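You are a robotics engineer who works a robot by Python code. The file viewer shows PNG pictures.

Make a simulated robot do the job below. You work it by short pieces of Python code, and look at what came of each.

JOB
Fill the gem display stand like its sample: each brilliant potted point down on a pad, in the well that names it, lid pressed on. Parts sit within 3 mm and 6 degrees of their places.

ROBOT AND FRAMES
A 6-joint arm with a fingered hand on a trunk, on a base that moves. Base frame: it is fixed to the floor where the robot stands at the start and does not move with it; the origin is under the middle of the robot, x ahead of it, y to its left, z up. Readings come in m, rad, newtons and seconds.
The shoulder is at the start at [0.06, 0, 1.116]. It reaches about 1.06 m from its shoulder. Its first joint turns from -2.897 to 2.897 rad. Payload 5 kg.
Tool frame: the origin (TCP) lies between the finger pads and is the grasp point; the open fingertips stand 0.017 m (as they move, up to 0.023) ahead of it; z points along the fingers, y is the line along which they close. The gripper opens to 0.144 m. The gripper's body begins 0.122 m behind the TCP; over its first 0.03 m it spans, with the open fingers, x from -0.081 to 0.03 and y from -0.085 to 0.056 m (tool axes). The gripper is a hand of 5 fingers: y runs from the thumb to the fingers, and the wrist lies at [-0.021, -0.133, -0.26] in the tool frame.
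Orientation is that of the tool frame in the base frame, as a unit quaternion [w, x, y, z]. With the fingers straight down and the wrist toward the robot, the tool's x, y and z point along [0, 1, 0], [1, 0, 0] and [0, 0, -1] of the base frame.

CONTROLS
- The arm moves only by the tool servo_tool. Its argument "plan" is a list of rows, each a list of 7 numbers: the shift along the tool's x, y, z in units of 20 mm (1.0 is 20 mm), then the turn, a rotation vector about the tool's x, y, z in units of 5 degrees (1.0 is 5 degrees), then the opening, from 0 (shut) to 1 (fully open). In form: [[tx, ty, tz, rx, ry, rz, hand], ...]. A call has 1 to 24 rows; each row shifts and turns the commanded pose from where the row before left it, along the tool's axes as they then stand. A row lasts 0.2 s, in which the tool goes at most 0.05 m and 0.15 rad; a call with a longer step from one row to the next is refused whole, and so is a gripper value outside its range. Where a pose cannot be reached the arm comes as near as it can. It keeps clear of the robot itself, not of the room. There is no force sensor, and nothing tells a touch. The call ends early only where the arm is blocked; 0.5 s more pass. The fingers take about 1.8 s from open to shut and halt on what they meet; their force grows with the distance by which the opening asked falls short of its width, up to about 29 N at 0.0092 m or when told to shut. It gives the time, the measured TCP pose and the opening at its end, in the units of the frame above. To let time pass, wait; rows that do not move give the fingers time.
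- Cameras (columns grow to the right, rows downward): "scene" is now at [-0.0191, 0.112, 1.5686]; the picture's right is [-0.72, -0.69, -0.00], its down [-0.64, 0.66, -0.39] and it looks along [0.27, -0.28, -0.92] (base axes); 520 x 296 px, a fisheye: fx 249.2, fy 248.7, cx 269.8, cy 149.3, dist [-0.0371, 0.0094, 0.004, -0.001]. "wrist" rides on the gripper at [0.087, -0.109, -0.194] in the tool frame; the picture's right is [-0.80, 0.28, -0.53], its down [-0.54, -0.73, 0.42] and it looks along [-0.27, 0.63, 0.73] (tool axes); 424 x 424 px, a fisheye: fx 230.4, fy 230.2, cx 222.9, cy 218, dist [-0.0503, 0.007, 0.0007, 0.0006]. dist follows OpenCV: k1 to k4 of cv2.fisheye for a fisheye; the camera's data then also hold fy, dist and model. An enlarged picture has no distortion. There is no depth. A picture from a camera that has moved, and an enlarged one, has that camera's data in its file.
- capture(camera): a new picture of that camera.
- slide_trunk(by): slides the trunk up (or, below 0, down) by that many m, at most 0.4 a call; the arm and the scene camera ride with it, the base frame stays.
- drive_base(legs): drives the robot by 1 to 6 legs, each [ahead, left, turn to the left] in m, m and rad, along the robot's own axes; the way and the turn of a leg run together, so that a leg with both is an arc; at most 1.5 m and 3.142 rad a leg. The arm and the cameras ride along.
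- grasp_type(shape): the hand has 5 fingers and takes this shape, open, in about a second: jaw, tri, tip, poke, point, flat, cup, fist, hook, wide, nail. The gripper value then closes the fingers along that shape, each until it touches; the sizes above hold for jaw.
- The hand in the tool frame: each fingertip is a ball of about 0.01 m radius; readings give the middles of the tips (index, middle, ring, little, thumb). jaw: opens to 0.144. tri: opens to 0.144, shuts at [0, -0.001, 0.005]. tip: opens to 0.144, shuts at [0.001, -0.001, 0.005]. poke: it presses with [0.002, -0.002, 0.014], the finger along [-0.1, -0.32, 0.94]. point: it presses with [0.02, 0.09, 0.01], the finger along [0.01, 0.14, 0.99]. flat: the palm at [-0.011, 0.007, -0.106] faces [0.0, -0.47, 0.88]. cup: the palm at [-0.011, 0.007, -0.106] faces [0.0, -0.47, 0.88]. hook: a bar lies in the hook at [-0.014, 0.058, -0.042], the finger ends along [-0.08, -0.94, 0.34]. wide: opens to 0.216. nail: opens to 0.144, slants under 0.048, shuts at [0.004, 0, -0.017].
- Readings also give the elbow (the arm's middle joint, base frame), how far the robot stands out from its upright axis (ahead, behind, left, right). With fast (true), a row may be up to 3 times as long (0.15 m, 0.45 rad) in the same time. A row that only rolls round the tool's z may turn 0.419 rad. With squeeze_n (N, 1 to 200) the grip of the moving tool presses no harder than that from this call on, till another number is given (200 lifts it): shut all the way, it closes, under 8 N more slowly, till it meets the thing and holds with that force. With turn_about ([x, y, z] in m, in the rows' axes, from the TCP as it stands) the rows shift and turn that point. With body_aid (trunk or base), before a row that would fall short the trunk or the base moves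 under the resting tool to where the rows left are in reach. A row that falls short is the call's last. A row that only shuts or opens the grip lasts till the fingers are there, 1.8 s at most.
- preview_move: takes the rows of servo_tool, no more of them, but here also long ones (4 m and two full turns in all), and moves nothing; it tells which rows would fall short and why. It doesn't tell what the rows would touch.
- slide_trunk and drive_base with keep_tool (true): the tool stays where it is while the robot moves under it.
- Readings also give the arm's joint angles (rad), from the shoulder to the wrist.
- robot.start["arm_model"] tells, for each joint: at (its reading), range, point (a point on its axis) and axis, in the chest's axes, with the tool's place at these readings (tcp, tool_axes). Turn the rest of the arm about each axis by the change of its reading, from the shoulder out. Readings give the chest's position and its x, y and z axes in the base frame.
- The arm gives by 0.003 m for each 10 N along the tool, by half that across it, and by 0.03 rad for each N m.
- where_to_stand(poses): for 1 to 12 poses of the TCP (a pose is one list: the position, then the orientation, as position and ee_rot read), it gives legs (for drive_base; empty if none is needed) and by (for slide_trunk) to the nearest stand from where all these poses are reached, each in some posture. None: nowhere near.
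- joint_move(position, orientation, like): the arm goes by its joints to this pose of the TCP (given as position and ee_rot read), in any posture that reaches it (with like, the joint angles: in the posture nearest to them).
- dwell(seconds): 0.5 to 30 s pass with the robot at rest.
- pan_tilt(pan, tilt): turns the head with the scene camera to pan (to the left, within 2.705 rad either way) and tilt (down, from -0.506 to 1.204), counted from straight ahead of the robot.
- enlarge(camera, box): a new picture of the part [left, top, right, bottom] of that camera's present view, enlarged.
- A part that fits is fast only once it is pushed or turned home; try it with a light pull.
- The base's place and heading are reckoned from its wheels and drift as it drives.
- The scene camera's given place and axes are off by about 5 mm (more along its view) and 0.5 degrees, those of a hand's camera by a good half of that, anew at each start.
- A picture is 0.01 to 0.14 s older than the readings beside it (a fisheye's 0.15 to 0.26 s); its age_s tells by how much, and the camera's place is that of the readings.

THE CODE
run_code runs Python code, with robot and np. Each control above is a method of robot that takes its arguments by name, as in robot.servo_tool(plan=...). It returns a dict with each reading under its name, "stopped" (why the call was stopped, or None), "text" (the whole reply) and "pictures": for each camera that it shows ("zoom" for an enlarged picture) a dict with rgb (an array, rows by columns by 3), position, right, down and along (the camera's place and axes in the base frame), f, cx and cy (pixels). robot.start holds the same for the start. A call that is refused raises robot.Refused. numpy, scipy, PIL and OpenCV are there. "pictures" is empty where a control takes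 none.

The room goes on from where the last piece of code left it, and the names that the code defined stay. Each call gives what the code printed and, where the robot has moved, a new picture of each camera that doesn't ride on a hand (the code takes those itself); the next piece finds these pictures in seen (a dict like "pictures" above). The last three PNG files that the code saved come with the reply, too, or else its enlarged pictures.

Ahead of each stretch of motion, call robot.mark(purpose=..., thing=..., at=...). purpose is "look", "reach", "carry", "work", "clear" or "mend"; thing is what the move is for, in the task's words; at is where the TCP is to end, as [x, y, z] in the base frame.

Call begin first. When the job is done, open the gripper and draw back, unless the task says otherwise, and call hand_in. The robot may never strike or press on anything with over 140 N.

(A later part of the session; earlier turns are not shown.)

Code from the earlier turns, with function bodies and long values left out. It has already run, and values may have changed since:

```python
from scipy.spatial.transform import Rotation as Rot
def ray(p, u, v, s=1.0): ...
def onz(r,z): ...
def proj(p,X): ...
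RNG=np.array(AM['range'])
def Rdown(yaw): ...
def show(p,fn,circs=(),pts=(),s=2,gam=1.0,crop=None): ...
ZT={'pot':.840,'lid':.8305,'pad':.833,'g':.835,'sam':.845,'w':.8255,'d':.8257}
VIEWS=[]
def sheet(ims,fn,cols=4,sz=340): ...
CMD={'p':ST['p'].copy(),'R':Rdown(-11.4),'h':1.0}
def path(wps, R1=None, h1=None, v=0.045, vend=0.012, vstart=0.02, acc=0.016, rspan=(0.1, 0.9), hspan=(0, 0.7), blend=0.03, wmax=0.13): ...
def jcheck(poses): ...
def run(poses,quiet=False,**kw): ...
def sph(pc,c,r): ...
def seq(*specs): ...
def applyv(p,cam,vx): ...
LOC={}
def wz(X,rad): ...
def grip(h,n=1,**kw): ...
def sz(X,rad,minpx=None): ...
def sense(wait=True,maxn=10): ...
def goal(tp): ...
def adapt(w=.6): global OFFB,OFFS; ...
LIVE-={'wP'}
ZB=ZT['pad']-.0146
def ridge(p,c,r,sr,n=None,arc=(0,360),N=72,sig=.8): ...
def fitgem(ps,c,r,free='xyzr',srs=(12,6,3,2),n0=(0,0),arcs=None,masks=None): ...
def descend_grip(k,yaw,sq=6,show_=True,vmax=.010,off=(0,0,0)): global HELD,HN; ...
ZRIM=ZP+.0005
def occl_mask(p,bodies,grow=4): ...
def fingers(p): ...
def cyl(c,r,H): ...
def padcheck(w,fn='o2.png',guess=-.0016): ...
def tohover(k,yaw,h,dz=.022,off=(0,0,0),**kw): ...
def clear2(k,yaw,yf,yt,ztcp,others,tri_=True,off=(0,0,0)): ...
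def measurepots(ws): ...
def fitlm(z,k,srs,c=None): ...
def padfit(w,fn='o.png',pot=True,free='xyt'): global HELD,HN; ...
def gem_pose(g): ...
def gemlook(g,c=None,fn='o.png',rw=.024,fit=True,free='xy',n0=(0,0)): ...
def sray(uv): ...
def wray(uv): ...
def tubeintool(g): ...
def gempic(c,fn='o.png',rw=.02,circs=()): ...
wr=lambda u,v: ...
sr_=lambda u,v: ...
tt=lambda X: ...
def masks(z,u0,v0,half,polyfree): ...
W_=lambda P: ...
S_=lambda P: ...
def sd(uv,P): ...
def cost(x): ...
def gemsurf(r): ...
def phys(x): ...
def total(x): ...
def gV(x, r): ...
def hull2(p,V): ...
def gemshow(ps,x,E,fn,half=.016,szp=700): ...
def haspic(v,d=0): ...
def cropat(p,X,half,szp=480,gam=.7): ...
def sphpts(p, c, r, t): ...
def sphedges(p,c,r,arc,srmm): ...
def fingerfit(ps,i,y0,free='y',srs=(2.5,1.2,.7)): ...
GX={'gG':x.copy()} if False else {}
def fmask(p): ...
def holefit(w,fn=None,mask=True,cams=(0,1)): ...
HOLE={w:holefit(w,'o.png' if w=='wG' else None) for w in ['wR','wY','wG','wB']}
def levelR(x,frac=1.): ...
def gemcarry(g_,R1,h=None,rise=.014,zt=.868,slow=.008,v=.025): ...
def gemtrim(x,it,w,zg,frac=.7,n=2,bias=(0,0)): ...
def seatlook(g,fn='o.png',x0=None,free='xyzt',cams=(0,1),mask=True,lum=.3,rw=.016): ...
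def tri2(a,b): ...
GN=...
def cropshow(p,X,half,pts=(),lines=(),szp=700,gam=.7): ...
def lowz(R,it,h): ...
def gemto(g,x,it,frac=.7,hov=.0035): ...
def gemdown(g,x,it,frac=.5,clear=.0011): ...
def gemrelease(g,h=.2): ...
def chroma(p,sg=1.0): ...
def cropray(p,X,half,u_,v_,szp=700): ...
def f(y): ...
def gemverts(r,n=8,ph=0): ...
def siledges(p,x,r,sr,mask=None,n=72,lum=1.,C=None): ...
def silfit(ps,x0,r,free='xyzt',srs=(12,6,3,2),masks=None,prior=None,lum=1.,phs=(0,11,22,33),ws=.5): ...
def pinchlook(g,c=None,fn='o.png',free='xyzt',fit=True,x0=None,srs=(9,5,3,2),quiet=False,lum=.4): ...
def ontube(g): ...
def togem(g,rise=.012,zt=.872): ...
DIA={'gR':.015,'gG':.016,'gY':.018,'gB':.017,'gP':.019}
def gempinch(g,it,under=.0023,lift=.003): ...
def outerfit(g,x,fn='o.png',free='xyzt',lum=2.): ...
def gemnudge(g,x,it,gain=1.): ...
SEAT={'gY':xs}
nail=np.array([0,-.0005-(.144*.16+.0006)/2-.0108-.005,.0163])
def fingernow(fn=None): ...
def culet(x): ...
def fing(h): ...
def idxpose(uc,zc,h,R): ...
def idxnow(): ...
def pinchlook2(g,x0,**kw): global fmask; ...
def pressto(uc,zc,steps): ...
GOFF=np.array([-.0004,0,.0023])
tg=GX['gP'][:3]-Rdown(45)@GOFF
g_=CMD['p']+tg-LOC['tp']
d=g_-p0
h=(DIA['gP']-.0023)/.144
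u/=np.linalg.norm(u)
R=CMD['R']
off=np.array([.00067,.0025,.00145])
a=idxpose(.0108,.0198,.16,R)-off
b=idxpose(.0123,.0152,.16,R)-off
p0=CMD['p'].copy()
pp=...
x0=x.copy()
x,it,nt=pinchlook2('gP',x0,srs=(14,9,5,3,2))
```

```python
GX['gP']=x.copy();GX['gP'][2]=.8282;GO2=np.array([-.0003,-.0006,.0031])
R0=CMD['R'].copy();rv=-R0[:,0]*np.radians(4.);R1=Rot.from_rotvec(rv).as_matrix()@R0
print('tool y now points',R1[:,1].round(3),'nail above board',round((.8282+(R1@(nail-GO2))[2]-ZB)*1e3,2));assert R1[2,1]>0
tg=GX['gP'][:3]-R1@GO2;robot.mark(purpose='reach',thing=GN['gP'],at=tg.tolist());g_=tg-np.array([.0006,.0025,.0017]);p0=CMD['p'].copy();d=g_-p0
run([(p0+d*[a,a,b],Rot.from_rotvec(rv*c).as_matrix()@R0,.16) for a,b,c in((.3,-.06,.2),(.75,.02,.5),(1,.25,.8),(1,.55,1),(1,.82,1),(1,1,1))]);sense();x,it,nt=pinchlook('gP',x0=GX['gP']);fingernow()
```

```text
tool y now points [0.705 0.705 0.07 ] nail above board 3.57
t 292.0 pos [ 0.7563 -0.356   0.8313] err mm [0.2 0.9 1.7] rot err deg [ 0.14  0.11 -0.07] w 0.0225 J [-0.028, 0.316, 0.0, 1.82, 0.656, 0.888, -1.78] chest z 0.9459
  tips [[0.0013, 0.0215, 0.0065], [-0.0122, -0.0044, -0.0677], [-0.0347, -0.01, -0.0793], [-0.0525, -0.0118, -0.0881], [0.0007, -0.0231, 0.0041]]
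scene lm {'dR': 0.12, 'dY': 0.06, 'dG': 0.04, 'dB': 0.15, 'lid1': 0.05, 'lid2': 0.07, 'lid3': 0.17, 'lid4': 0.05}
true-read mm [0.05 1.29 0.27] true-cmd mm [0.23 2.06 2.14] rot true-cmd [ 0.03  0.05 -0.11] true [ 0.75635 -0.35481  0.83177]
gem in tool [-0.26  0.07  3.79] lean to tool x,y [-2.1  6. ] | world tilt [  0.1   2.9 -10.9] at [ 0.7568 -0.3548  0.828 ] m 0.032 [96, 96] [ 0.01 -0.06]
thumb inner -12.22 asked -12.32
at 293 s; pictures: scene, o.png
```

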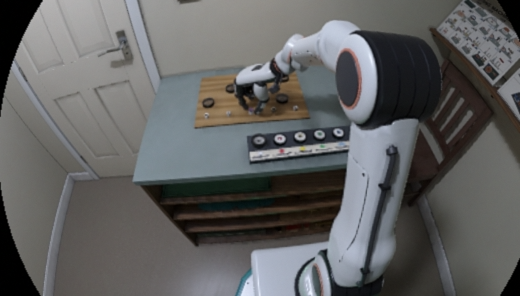

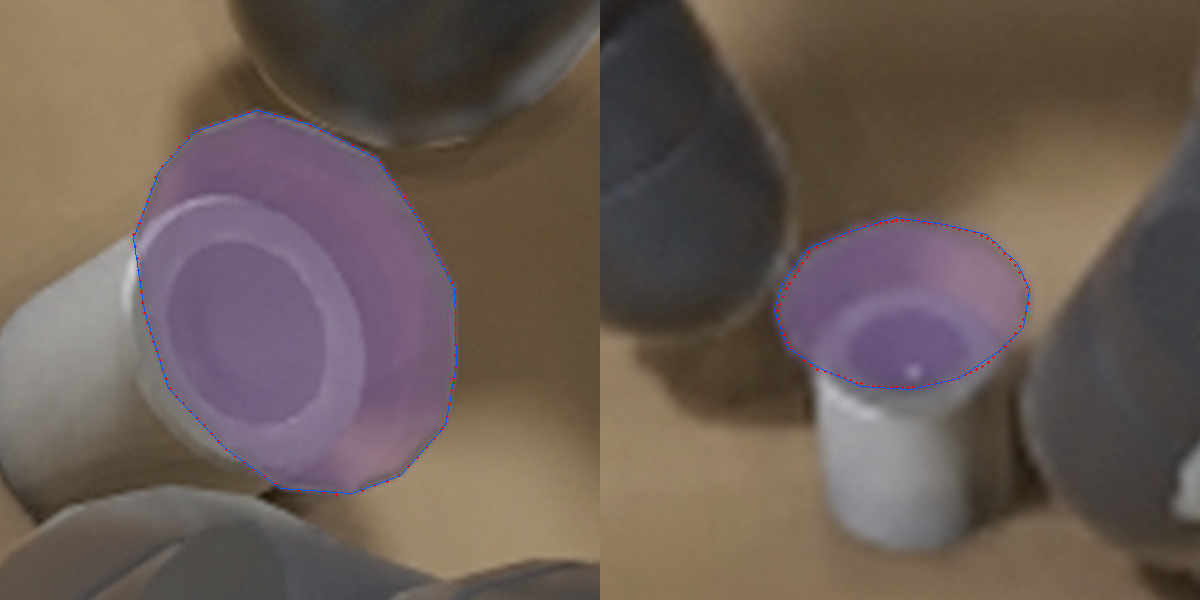

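```python
GO2=np.array([-.0003,-.0005,.003]);run([(CMD['p']+CMD['R']@(it-GO2),CMD['R'],.16)],quiet=True);sense();x,it,nt=pinchlook('gP',x0=x,fn=None)
if abs(it[1]-GO2[1])<.0004 and abs(it[2]-GO2[2])<.0006 and abs(it[0]-GO2[0])<.0007:
    GX['gP']=x.copy();h=(DIA['gP']-.0023)/.144;grip(h,n=2,squeeze_n=1);sense();x,it,nt=pinchlook('gP',x0=x);fingernow()
```

```text
scene lm {'dR': 0.11, 'dY': 0.05, 'dG': 0.04, 'dB': 0.14, 'lid1': 0.01, 'lid2': 0.1, 'lid4': 0.08}
true-read mm [ 0.03  0.52 -0.04] true-cmd mm [0.5  2.42 2.28] rot true-cmd [ 0.   -0.01 -0.14] true [ 0.75703 -0.35398  0.83116]
gem in tool [-0.04 -1.16  2.71] lean to tool x,y [-2.  6.] | world tilt [-0.   2.8 34.5] at [ 0.7564 -0.3547  0.8284] m 0.033 [87, 92] [-0.01 -0.07]
at 294 s; pictures: scene, 2470_zoom.png, 2471_zoom.png, 2472_zoom.png
```

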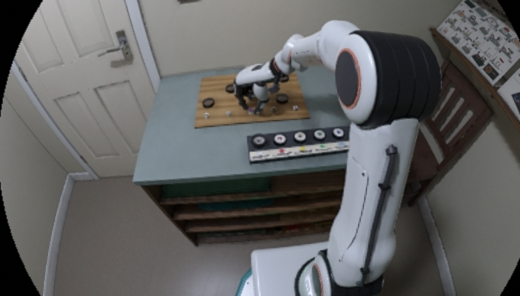

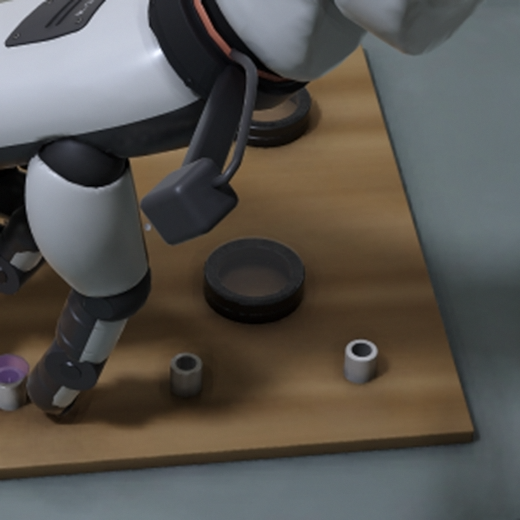

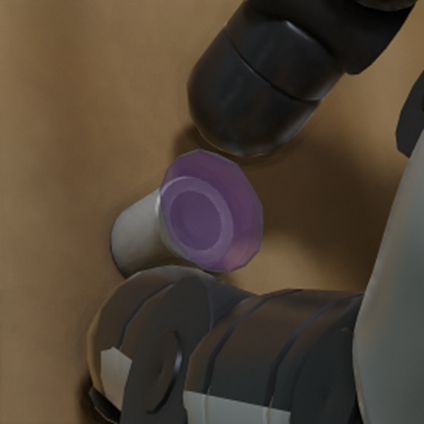

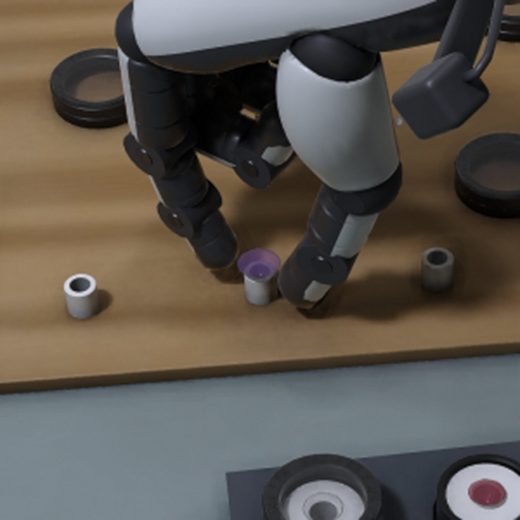

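```python
GX['gP']=x.copy();h=(DIA['gP']-.0023)/.144;grip(h,n=2,squeeze_n=1);sense();x,it,nt=pinchlook('gP',x0=x);fingernow()
```

```text
t 294.8 pos [ 0.7571 -0.3546  0.8312] err mm [0.6 1.8 2.3] rot err deg [ 0.14  0.11 -0.07] w 0.018 J [-0.03, 0.318, 0.0, 1.819, 0.656, 0.887, -1.78] chest z 0.9459
  tips [[0.0013, 0.0185, 0.0064], [-0.0122, -0.0044, -0.0677], [-0.036, -0.0102, -0.0791], [-0.0511, -0.0118, -0.0875], [0.0005, -0.0212, 0.0036]]
scene lm {'dR': 0.11, 'dY': 0.05, 'dG': 0.04, 'dB': 0.14, 'lid1': 0.01, 'lid2': 0.11, 'lid4': 0.08}
true-read mm [ 0.03  0.56 -0.02] true-cmd mm [0.5  2.37 2.3 ] rot true-cmd [ 0.02 -0.01 -0.13] true [ 0.75703 -0.35404  0.83118]
gem in tool [ 0.06 -0.49  2.29] lean to tool x,y [-1.2  9.5] | world tilt [-3.1  4.8 33.6] at [ 0.7568 -0.3542  0.8289] m 0.041 [73, 78] [-0.08 -0.22]
thumb inner -9.33 asked -9.15
at 295 s; pictures: scene, o.png
```

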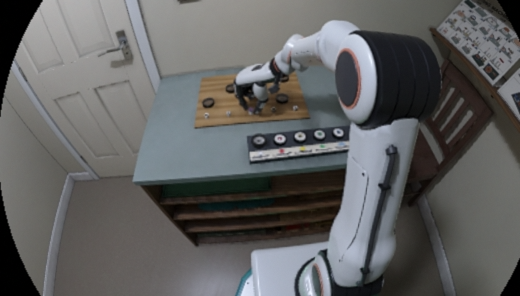

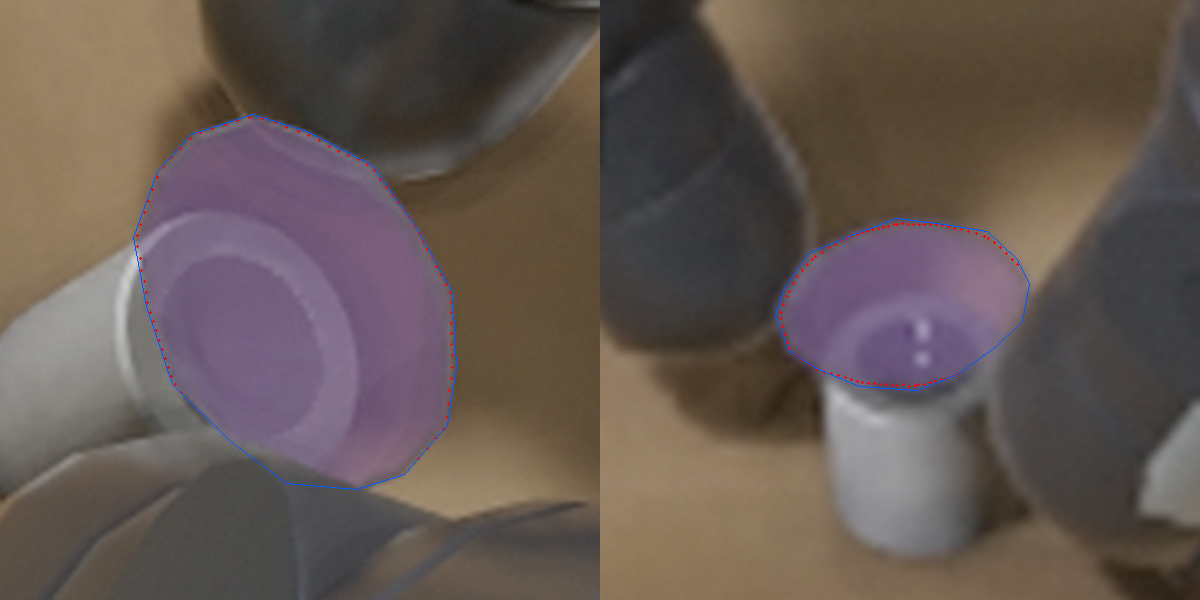

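```python
robot.mark(purpose='carry',thing=GN['gP'],at=[*HOLE['wP'][:2],ZRIM+.018]);p1=CMD['p'].copy();R=CMD['R'];z0=x[2]
run([(p1+[0,0,.0015],R,h),(p1+[0,0,.0035],R,h)]);sense();x0=x.copy();x0[:3]=LOC['tp']+LOC['tR']@it;x,it,nt=pinchlook('gP',x0=x0);print('rose',x[2]-z0);fingernow();x2,it2=outerfit('gP',x,fn='o2.png')
```

```text
t 296.0 pos [ 0.7569 -0.3543  0.8349] err mm [0.4 2.1 2.5] rot err deg [ 0.14  0.11 -0.07] w 0.0181 J [-0.031, 0.314, 0.0, 1.817, 0.651, 0.89, -1.773] chest z 0.946
  tips [[0.0016, 0.0195, 0.0059], [-0.0122, -0.0044, -0.0677], [-0.0346, -0.0098, -0.0779], [-0.052, -0.0127, -0.0886], [-0.0004, -0.0206, 0.0032]]
scene lm {'dR': 0.11, 'dY': 0.06, 'dG': 0.04, 'dB': 0.14, 'lid1': 0.01, 'lid2': 0.08, 'lid4': 0.08}
true-read mm [-0.08  0.72 -0.27] true-cmd mm [0.39 2.83 2.14] rot true-cmd [ 0.03 -0.03 -0.11] true [ 0.75692 -0.35358  0.83453]
gem in tool [-0.07 -0.27  2.62] lean to tool x,y [-0.9  9.4] | world tilt [-3.2  4.4 34. ] at [ 0.7569 -0.3537  0.8319] m 0.038 [73, 78] [-0.08 -0.2 ]
rose 0.0030310494224270457
thumb inner -9.21 asked -9.15
outer: in tool [-0.08 -0.33  2.62] tilt [-2.3  4.6 34.2] 0.021 [-0.12] 70
at 297 s; pictures: scene, o.png, o2.png
```

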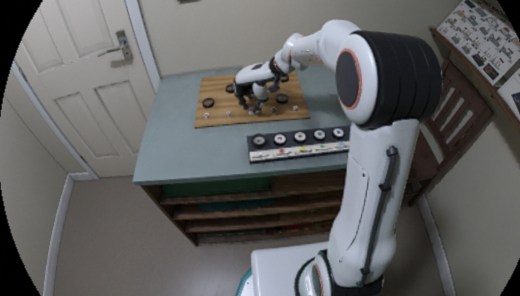

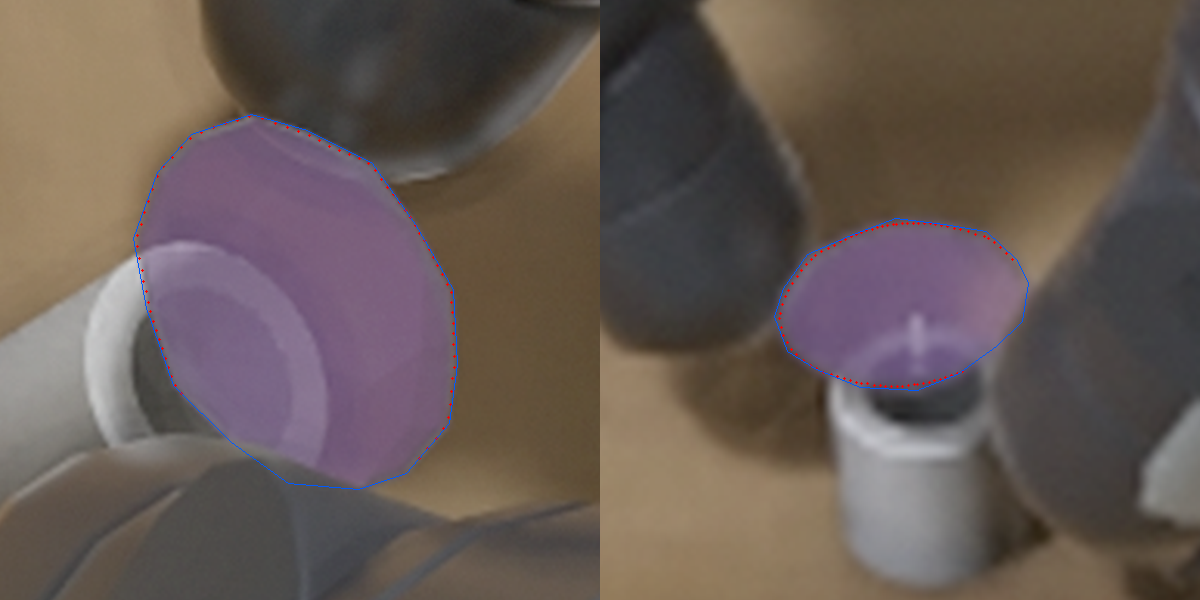

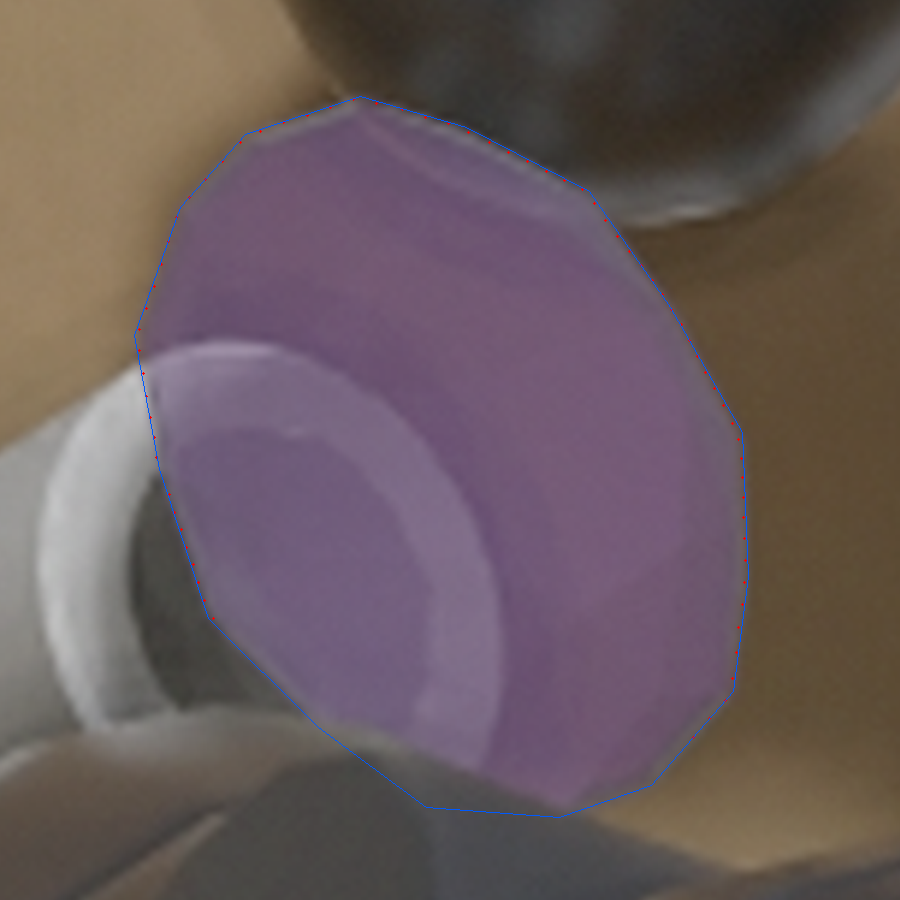

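```python
x[3:5]=np.radians([-2.7,4.5]);it=np.array([-.00005,-.0003,.0025])
x,it=gemto('gP',x,it,frac=1.,hov=.004);x2,it2=outerfit('gP',x,fn='o2.png')
SEAT['gB']=seatlook('gB',fn=None,lum=.5,rw=.012,mask=False)
```

```text
ik err 0.0 min|J6| 0.89 max step 0.07 end [ 0.75  0.27  0.    1.86  0.4   1.52 -2.56]
24 rows
t 302.3 pos [ 0.5597 -0.6599  0.8536] err mm [-1.   2.4  0.2] rot err deg [-0.06  0.11 -0.25] w 0.0181 J [0.744, 0.26, 0.0, 1.874, 0.401, 1.515, -2.55] chest z 0.9461
  tips [[0.0016, 0.0195, 0.0059], [-0.0122, -0.0044, -0.0677], [-0.0346, -0.0098, -0.0779], [-0.052, -0.0127, -0.0886], [-0.0004, -0.0206, 0.0032]]
scene lm {'dR': 0.11, 'dY': 0.05, 'dG': 0.05, 'dB': 0.13, 'dP': 0.08, 'lid1': 0.12, 'lid2': 0.06, 'lid3': 0.08, 'lid4': 0.11}
true-read mm [ 1.02  0.59 -0.08] true-cmd mm [0.   3.   0.36] rot true-cmd [-0.06 -0.07 -0.28] true [ 0.56072 -0.65931  0.85372]
gem in tool [-0.04 -2.79  2.73] lean to tool x,y [-16.3   4.5] | world tilt [13.7  7.6 41. ] at [ 0.5592 -0.661   0.8506] m 0.069 [28, 7] [ 0.2  -0.42]
wP pad rel stored [-0.22 -0.11  0.  ] at [ 0.56113 -0.65979  0.83031] 0.069
to hole [-2.19 -1.36 20.28] finger clearance [10.   3.3]
outer: in tool [ 0.15 -3.31  2.64] tilt [19.7  3.6 32.8] 0.06 [0.07] 43
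gB rel hole [-0.13  0.21  3.15] tilt [4. 1.] = 4.1 m 0.033 [96, 96]
at 303 s; pictures: scene, o.png, o2.png
```

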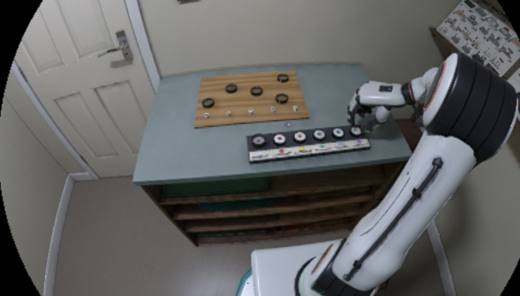

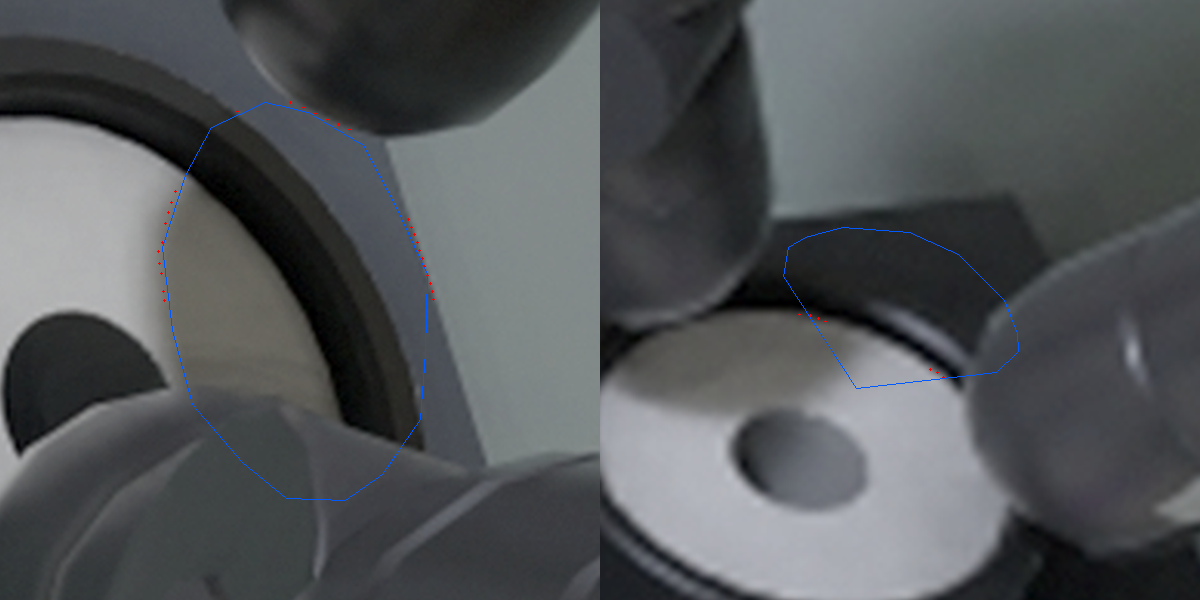

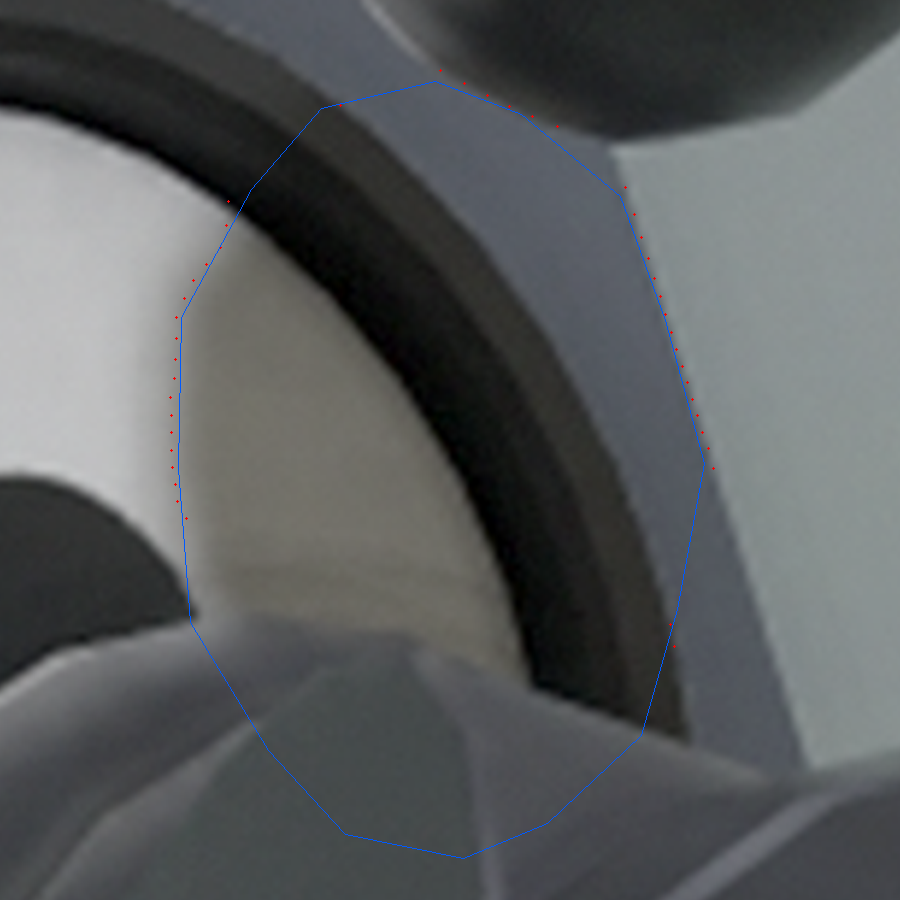

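```python
sp=applyv(LOC['sp'],'scene',VIEWS[LOC['svi']]['vx'])
print({k:v for k,v in ZT.items()},ZB)
c=onz(ray(sp,288.5,124),.803);print(c)
zs=sz(c,.02,minpx=24);zw=wz(c,.03)
sheet([cropshow(zw,c,.028,szp=750),cropshow(zs,c,.028,szp=750)],'o.png',2,750)
show(sz(c,.15),'o2.png',s=2)
```

```text
{'pot': np.float64(0.8302810853859593), 'lid': np.float64(0.8210007365947994), 'pad': np.float64(0.8241417249591464), 'g': np.float64(0.8259234285054529), 'sam': np.float64(0.8376647230359906), 'w': np.float64(0.8182465872519181), 'd': np.float64(0.8186994401852549), 't': 0.8232824816208524} 0.8095417249591464
[ 0.67624 -0.46401  0.803  ]
at 303 s; pictures: o.png, o2.png
```

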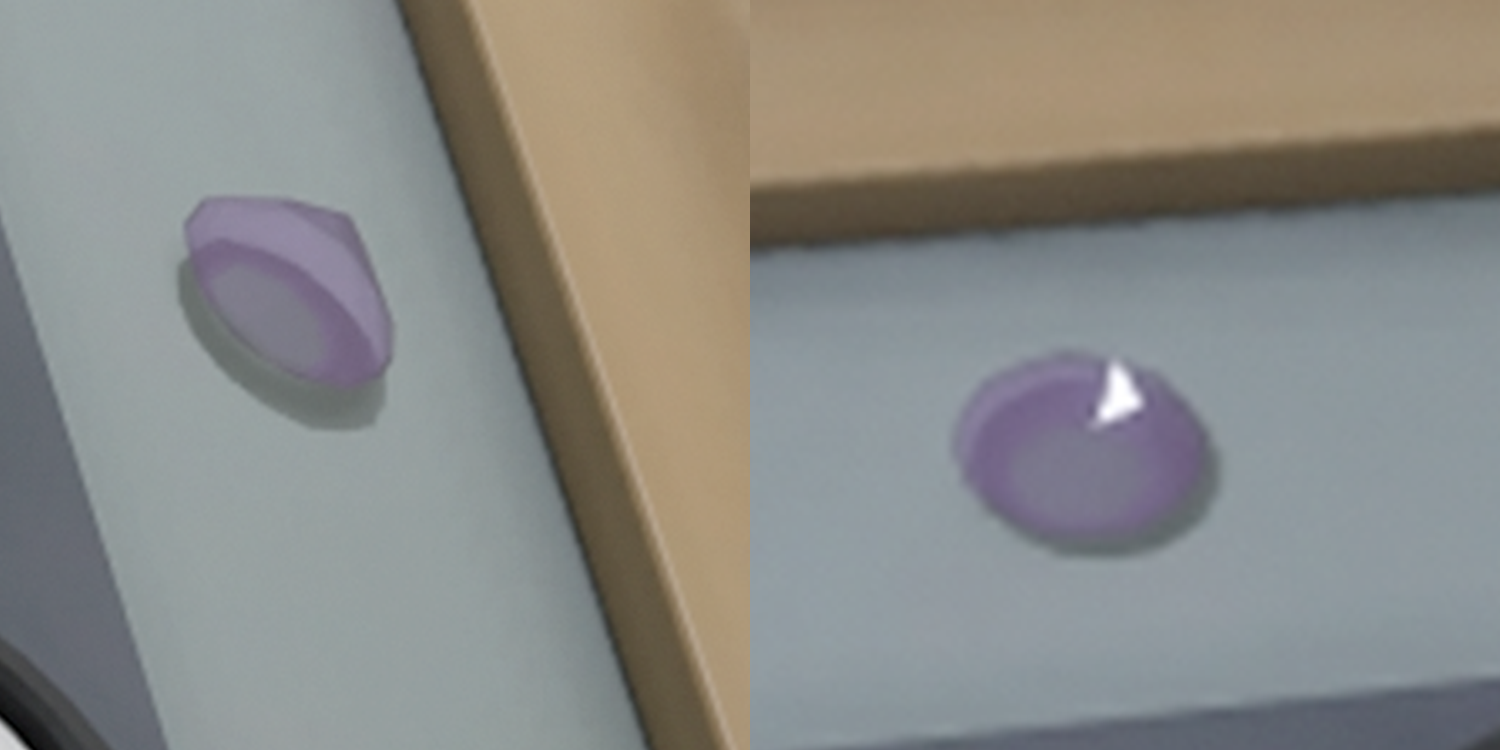

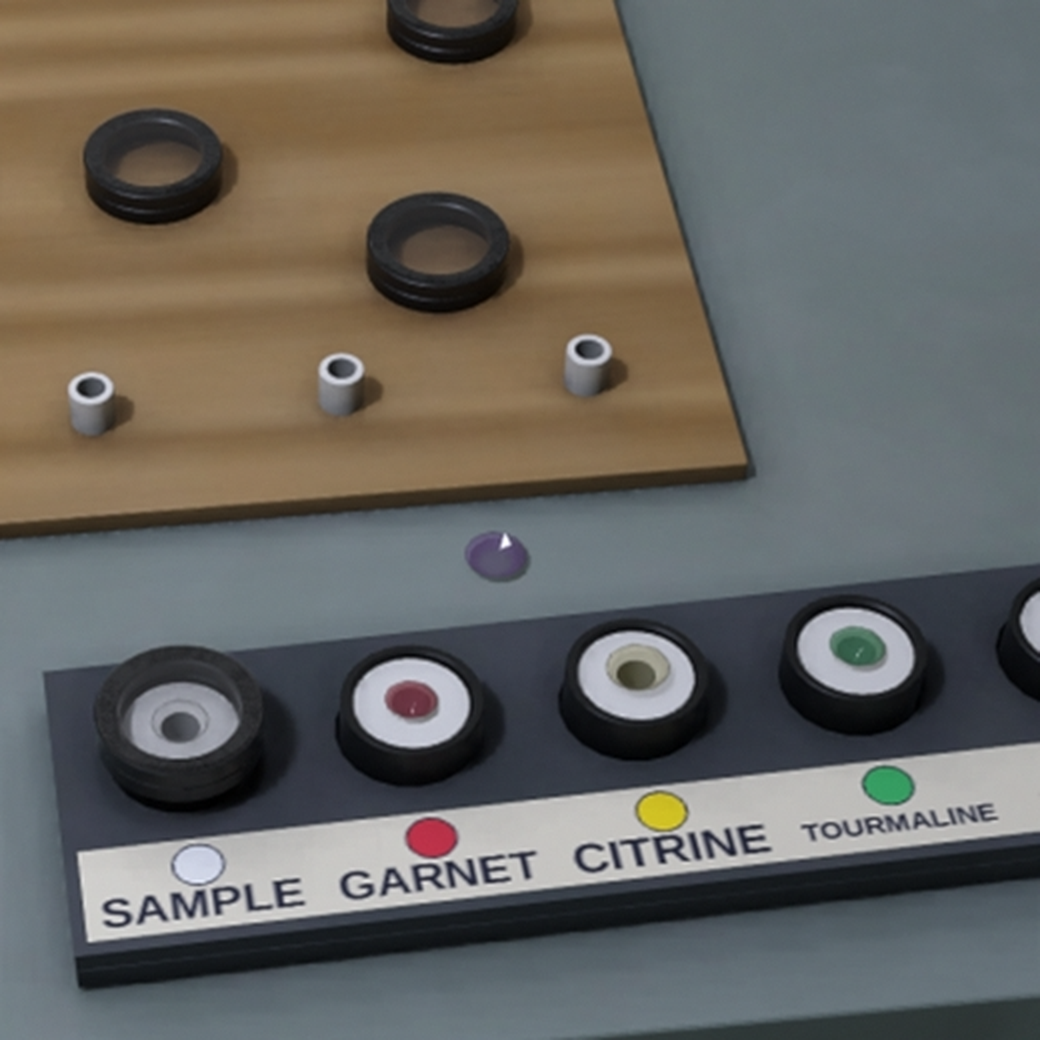

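```python
c=onz(ray(sp,288.5,124),.803);zs=sz(c,.02,minpx=24);zw=wz(c,.018)
X,e=tri2(cropray(wz(c,.03),c,.028,283,295,750),cropray(zs,c,.028,330,443,750));print(X,e)
ps=[wz(X,.016),sz(X,.02,minpx=24)]
xa,E,m=silfit(ps,np.r_[X,np.pi,0],.0095,free='xyz',srs=(14,8,4,2),lum=.5);print(xa,np.degrees(xa[5]),m,LOC['eoff'])
sheet([cropshow(p,xa[:3],.014,pts=[E[j]],lines=[np.vstack([hull2(p,gV(xa,xa[6]))[0]]*2),proj(p,np.vstack([gV(xa,xa[6])[16:24]]*2))]) for j,p in enumerate(ps)],'o.png',2,700)
zb=sz(X,.15);s=2
def P2(u,v,z):return onz(ray(zb,u,v,2),z)
print('board top edge',P2(100,516,ZB),P2(745,463,ZB),'stand back edge',P2(60,671,ZT['w']),P2(1000,570,ZT['w']))
show(zb,'o2.png',s=2,circs=[(np.r_[xa[:2],xa[2]-.003],.02)])
```

```text
[ 0.66959 -0.45779  0.80417] 0.0003336088054032511
[ 0.6695  -0.45768  0.80455  3.14159  0.      -0.18652  0.0095 ] -10.68664004298367 0.08041328905574023 [-0.04 -0.21]
board top edge [ 0.70999 -0.34025  0.80954] [ 0.67255 -0.5372   0.80954] stand back edge [ 0.64598 -0.31258  0.81825] [ 0.60166 -0.58786  0.81825]
at 303 s; pictures: o.png, o2.png
```

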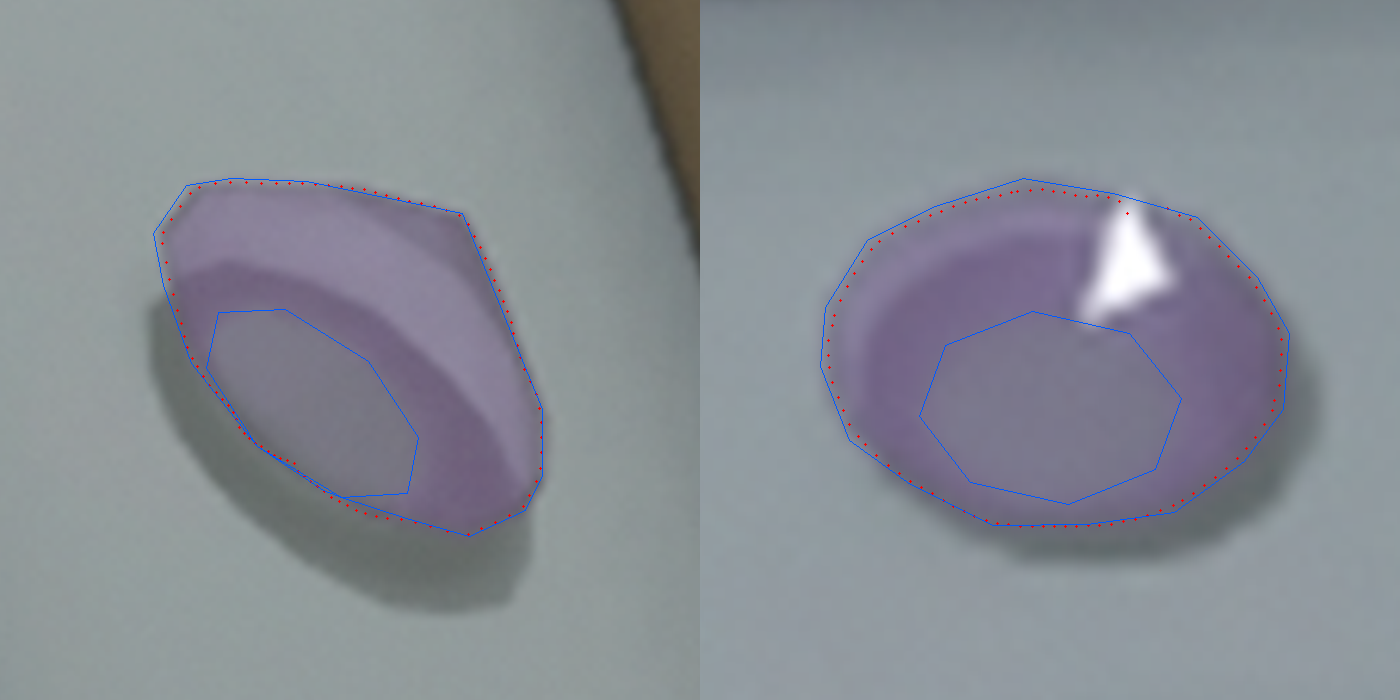

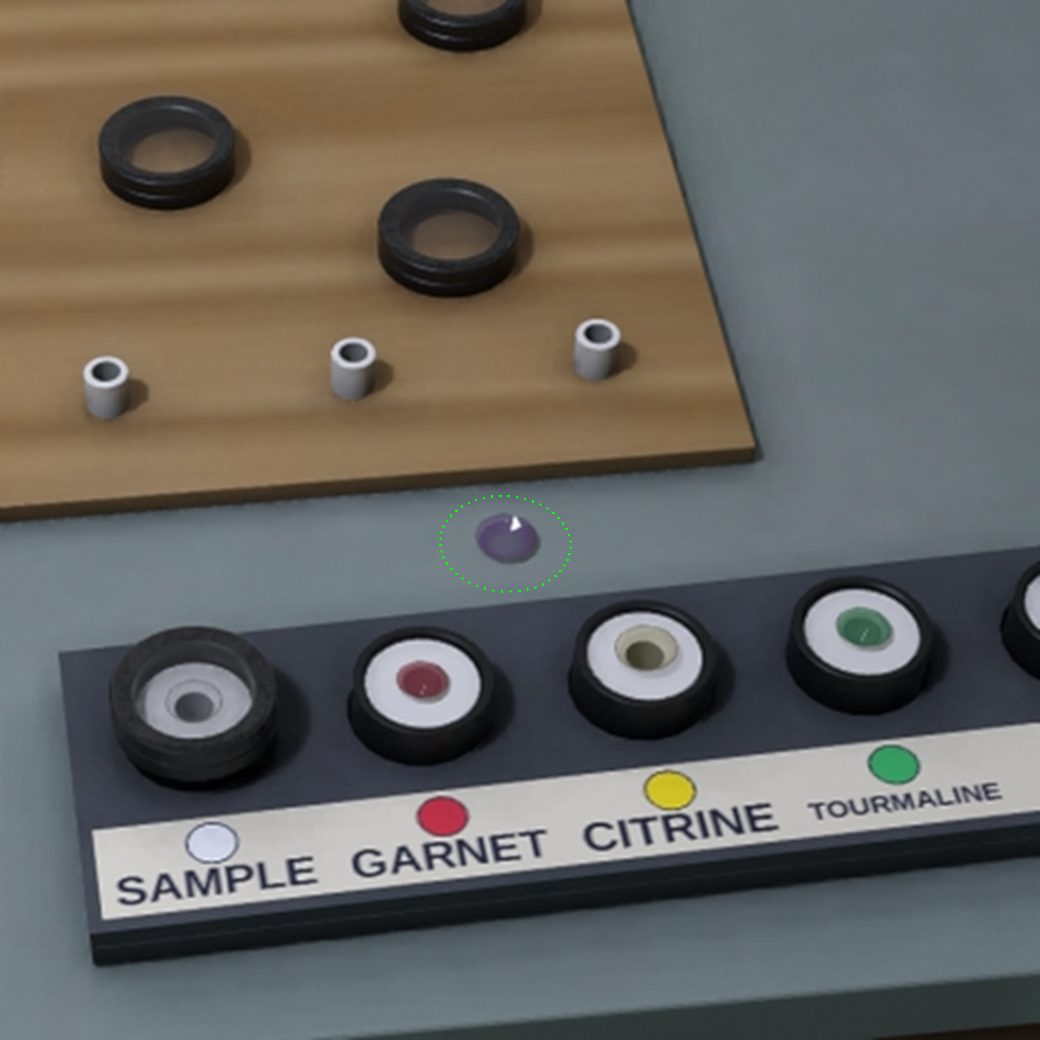

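```python
ZTAB=.8015;GX['gP']=xa.copy()
b0,b1=P2(5,505,ZB),P2(750,447,ZB);s0,s1=P2(62,652,ZT['w']),P2(1030,549,ZT['w'])
def dl(a,b,p):d=(b-a)[:2]/np.linalg.norm((b-a)[:2]);return round(float(np.cross(np.r_[d,0],np.r_[(p-a)[:2],0])[2])*1e3,1),round(float(np.degrees(np.arctan2(-d[1],-d[0]))),1)
print('to board edge, its heading',dl(b0,b1,xa[:3]),'to stand',dl(s0,s1,xa[:3]))
BR={0:.0094,4:.0109}
def ball(i,h):return np.array([.0003,.0101+.072*h,.0056]) if i==0 else np.array([0,-.0116-.072*h,.0039])
ims=[];NZ=[]
for i in(0,4):
    c=LOC['tp']+LOC['tR']@ball(i,CMD['h']);z=sz(c,.01,minpx=16);NZ.append((z,c))
    ims.append(cropshow(z,c,.02,gam=.4,lines=[sphpts(z,c,BR[i],np.arange(0,361,6.))]+[proj(z,np.array([c,c+LOC['tR']@np.array([0,(1 if i==0 else -1)*np.sin(a),np.cos(a)])*.013])) for a in np.radians([0,30])]))
sheet(ims,'o.png',2,700)
def Rp(yaw,pitch):R0=Rdown(yaw);return Rot.from_rotvec(R0[:,0]*np.radians(pitch)).as_matrix()@R0
for yaw in(60,70,80,100):
    print(yaw,end=' ');jcheck([(np.r_[xa[:2],.825],Rp(yaw,19),0)])
print(RNG,LIVE)
```

```text
to board edge, its heading (-24.9, 78.9) to stand (39.3, 80.8)
60 ik err 0.0 min|J6| 1.19 max step 0 end [ 0.02  0.3   0.    1.76  0.03  1.19 -1.77]
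70 ik err 0.0 min|J6| 1.26 max step 0 end [ 0.02  0.32  0.    1.73  0.01  1.26 -1.96]
80 ik err 0.0 min|J6| 1.34 max step 0 end [ 0.01  0.34  0.    1.71 -0.03  1.34 -2.14]
100 ik err 0.0 min|J6| 1.47 max step 0 end [-0.01  0.37  0.    1.66 -0.12  1.47 -2.48]
[[-2.86234  2.86234]
 [-1.46608  2.05949]
 [ 0.       0.     ]
 [ 0.03491  2.56563]
 [-2.86234  2.86234]
 [-2.86234  2.86234]
 [-3.00197  3.00197]] {'lid3', 'dR', 'tG', 'lid5', 'dY', 'dG', 'lid1', 'dP', 'lid4', 'lid2', 'dB'}
at 303 s; pictures: o.png
```

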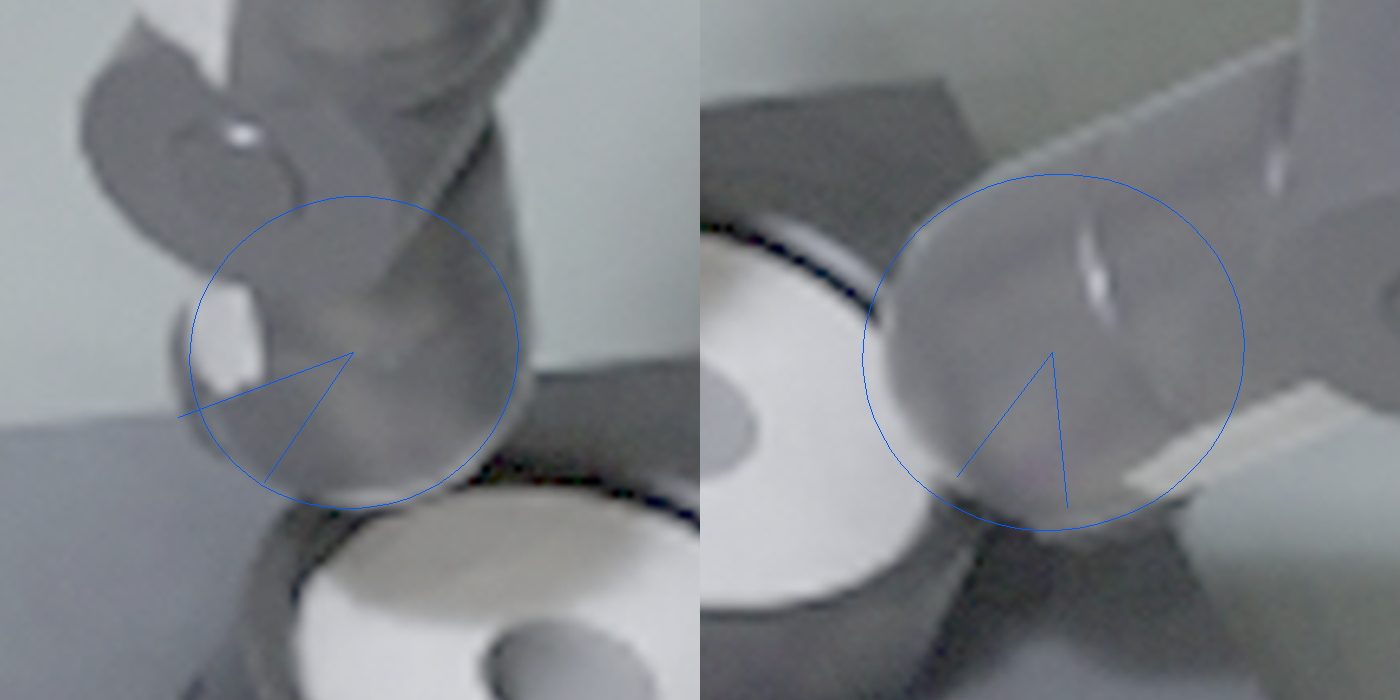

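```python
LIVE|={'tR','tY','tB','tP','tG'}
HF=.032;YF=79.
def fwd(yaw):a=np.radians(yaw);return np.array([-np.cos(a),-np.sin(a),0])
def thumbpose(xf,zf,pitch,yaw=None,h=None,lat=0):
    yaw=YF if yaw is None else yaw;h=HF if h is None else h;R=Rp(yaw,pitch);f=fwd(yaw)
    return np.r_[G0C[:2],ZTAB]+f*xf+np.cross([0,0,1],f)*lat+[0,0,zf]-R@ball(4,h),R
G0C=xa[:3].copy()
tg,R1=thumbpose(0,.0365,17);robot.mark(purpose='mend',thing=GN['gP'],at=tg.tolist());g_=goal(tg);print(tg)
p0=CMD['p'].copy();p1=p0+[0,0,.01];p4=g_+[0,0,.018];d=(p4-p1)*[1,1,0];u=d/np.linalg.norm(d)
pp=seq(([p1],dict(v=.006,vstart=.005,vend=.008,acc=.003)),
       ([np.r_[(p1+u*.02)[:2],.878],np.r_[(p4-u*.02)[:2],.878],p4],dict(R1=R1,h1=HF,v=.03,vstart=.012,vend=.007,acc=.007,blend=.03,rspan=(.03,.9),hspan=(.1,.13))),
       ([g_],dict(v=.0055,vstart=.0055,vend=.003,acc=.001)))
jcheck(pp);print(len(pp));run(pp,squeeze_n=3);sense()
def balls():
    f=fwd(YF);l=np.cross([0,0,1],f)
    for i in(4,0):
        c=LOC['tp']+LOC['tR']@ball(i,CMD['h'])-np.r_[G0C[:2],ZTAB];print(('index','thumb')[i>0],'fwd,left,up',(np.r_[c@f,c@l,c[2]]*1e3).round(2),end='; ')
    print()
balls()
ps=[wz(G0C,.024),sz(G0C,.02,minpx=24)]
sheet([cropshow(p,G0C+[0,0,.008*j],(.02,.04)[j],szp=800,lines=[np.vstack([hull2(p,gV(xa,xa[6]))[0]]*2)]+[sphpts(p,LOC['tp']+LOC['tR']@ball(i,HF),BR[i],np.arange(0,361,6.)) for i in(0,4)]) for j,p in enumerate(ps)],'o.png',2,800)
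```

```text
[ 0.67226 -0.44351  0.83766]
ik err 0.0 min|J6| 1.36 max step 0.09 end [ 0.01  0.32  0.    1.7  -0.    1.36 -2.14]
19
t 307.7 pos [ 0.671  -0.4428  0.8385] err mm [-0.9  3.5  1.6] rot err deg [ 0.36 -0.09 -0.25] w 0.006 J [0.009, 0.323, 0.0, 1.695, 0.003, 1.368, -2.135] chest z 0.9465
  tips [[0.0022, 0.0125, 0.0064], [-0.0127, -0.0056, -0.0675], [-0.0346, -0.0098, -0.0779], [-0.0508, -0.012, -0.0867], [0.0006, -0.0149, 0.0045]]
scene lm {'dR': 0.1, 'dY': 0.04, 'dG': 0.05, 'dB': 0.12, 'lid1': 0.01, 'lid2': 0.03, 'lid3': 0.14, 'lid4': 0.13}
true-read mm [ 0.49 -1.98 -0.02] true-cmd mm [-0.31  2.04  1.7 ] rot true-cmd [ 0.35 -0.18 -0.3 ] true [ 0.67159 -0.44428  0.83858]
thumb fwd,left,up [ 0.88 -0.59 37.32]; index fwd,left,up [-23.84  -0.74  28.16];
at 308 s; pictures: scene, o.png
```

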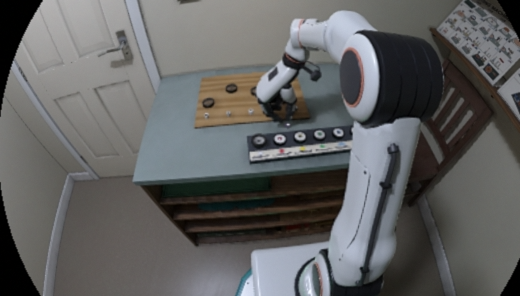

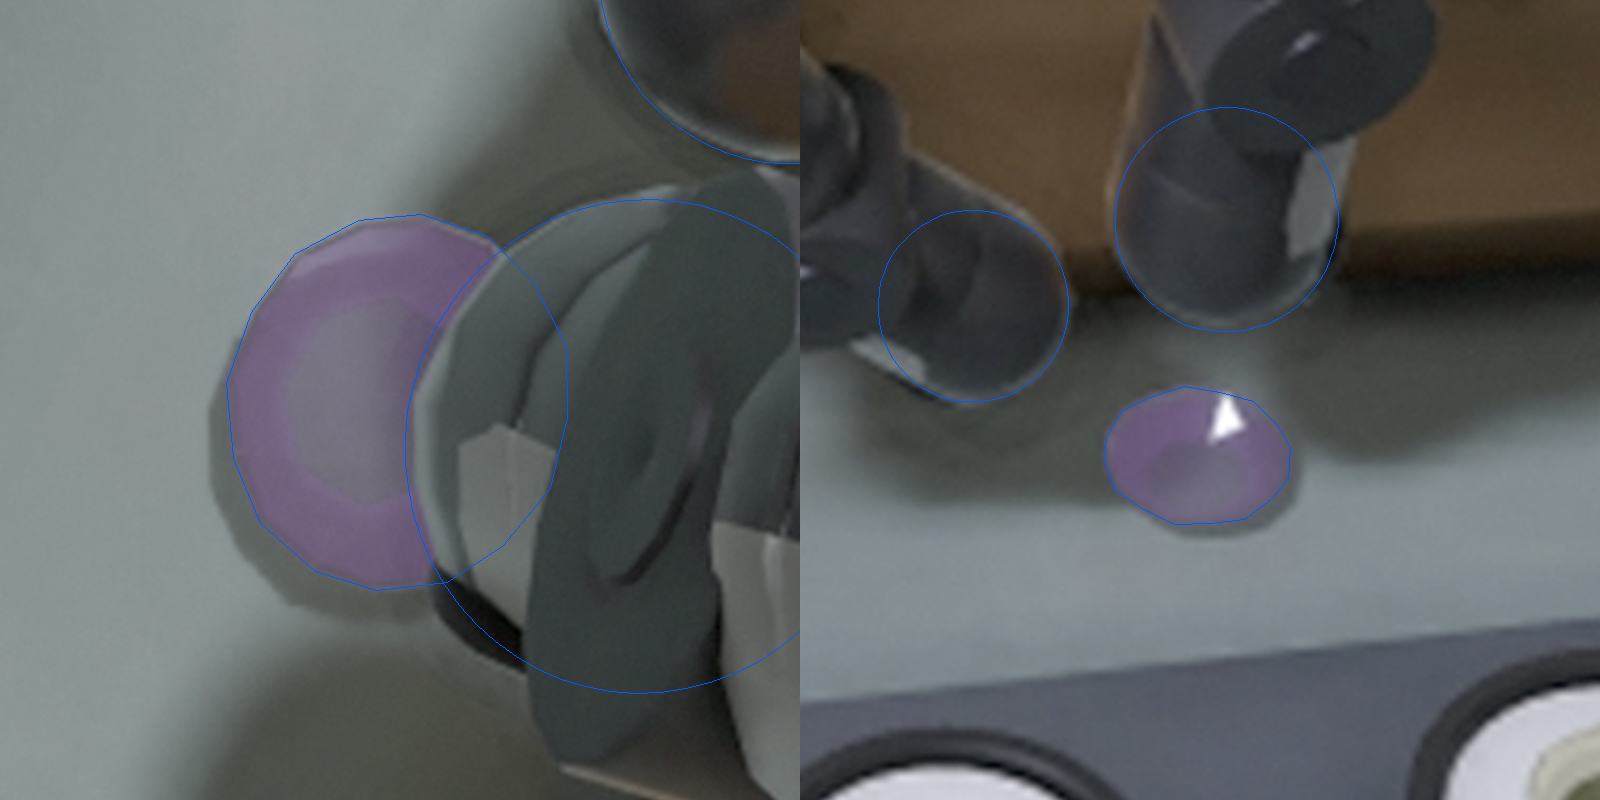

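```python
def fmask(p):
    out=[]
    for i in(0,4):
        c=ball(i,CMD['h']);bk=np.array([.0,-.017,-.032]) if i==4 else np.array([0,.016,-.025])
        out.append(np.vstack([sph(p,LOC['tp']+LOC['tR']@(c+bk*s),BR[i]+.0002+(.0035 if i==4 else 0)*s) for s in(0,1)]))
    return out
mk=[occl_mask(p,fmask(p),4) for p in ps]
xb,E,m=silfit(ps,xa,.0095,free='xyz',srs=(5,3,2),lum=.5,masks=mk);print(((xb[:3]-xa[:3])*1e3).round(2),np.degrees(xb[5]).round(1),m)
G0C=(xa[:3]+xb[:3])/2
tg,R1=thumbpose(0.0003,.0218,17);d=tg-LOC['tp'];p0=CMD['p'].copy();R=CMD['R'];print(d*1e3)
run([(p0+d*[a,a,b],R,HF) for a,b in((.7,.28),(1,.56),(1,.78),(1,.92),(1,1))],squeeze_n=3);sense();balls()
def flipview(xg,fn='o.png',half=(.022,.03)):
    ps=[wz(xg[:3]+[0,0,.003],.026),sz(xg[:3],.02,minpx=20)];LOC['ps']=ps
    sheet([cropshow(p,xg[:3]+[0,0,.005*j],half[j],szp=800,gam=.6,lines=[np.vstack([hull2(p,gVR(xg))[0]]*2)]+[sphpts(p,LOC['tp']+LOC['tR']@ball(i,CMD['h']),BR[i],np.arange(0,361,6.)) for i in(0,4)]) for j,p in enumerate(ps)],fn,2,800)
def gVR(x):return gV(x,x[6])
xg=xa.copy();xg[:3]=G0C;flipview(xg)
```

```text
[ 0.03 -0.04 -0.15] 36.0 0.03976697566251233
[  0.6277    0.44939 -15.61398]
t 309.4 pos [ 0.673  -0.4431  0.8231] err mm [0.5 2.8 1.8] rot err deg [ 0.37  0.02 -0.26] w 0.006 J [0.007, 0.34, 0.0, 1.71, 0.023, 1.33, -2.133] chest z 0.9465
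  tips [[0.0022, 0.0125, 0.0064], [-0.0127, -0.0056, -0.0675], [-0.0346, -0.0098, -0.0779], [-0.0508, -0.012, -0.0867], [0.0006, -0.0149, 0.0045]]
scene lm {'dR': 0.1, 'dY': 0.03, 'dG': 0.04, 'dB': 0.14, 'lid1': 0.03, 'lid2': 0.01, 'lid3': 0.12}
true-read mm [-0.89 -1.07 -0.18] true-cmd mm [-0.32  1.6   1.86] rot true-cmd [ 0.39 -0.14 -0.3 ] true [ 0.67221 -0.44427  0.82312]
thumb fwd,left,up [ 0.73 -0.   21.86]; index fwd,left,up [-23.99  -0.16  12.71];
at 310 s; pictures: scene, o.png
```

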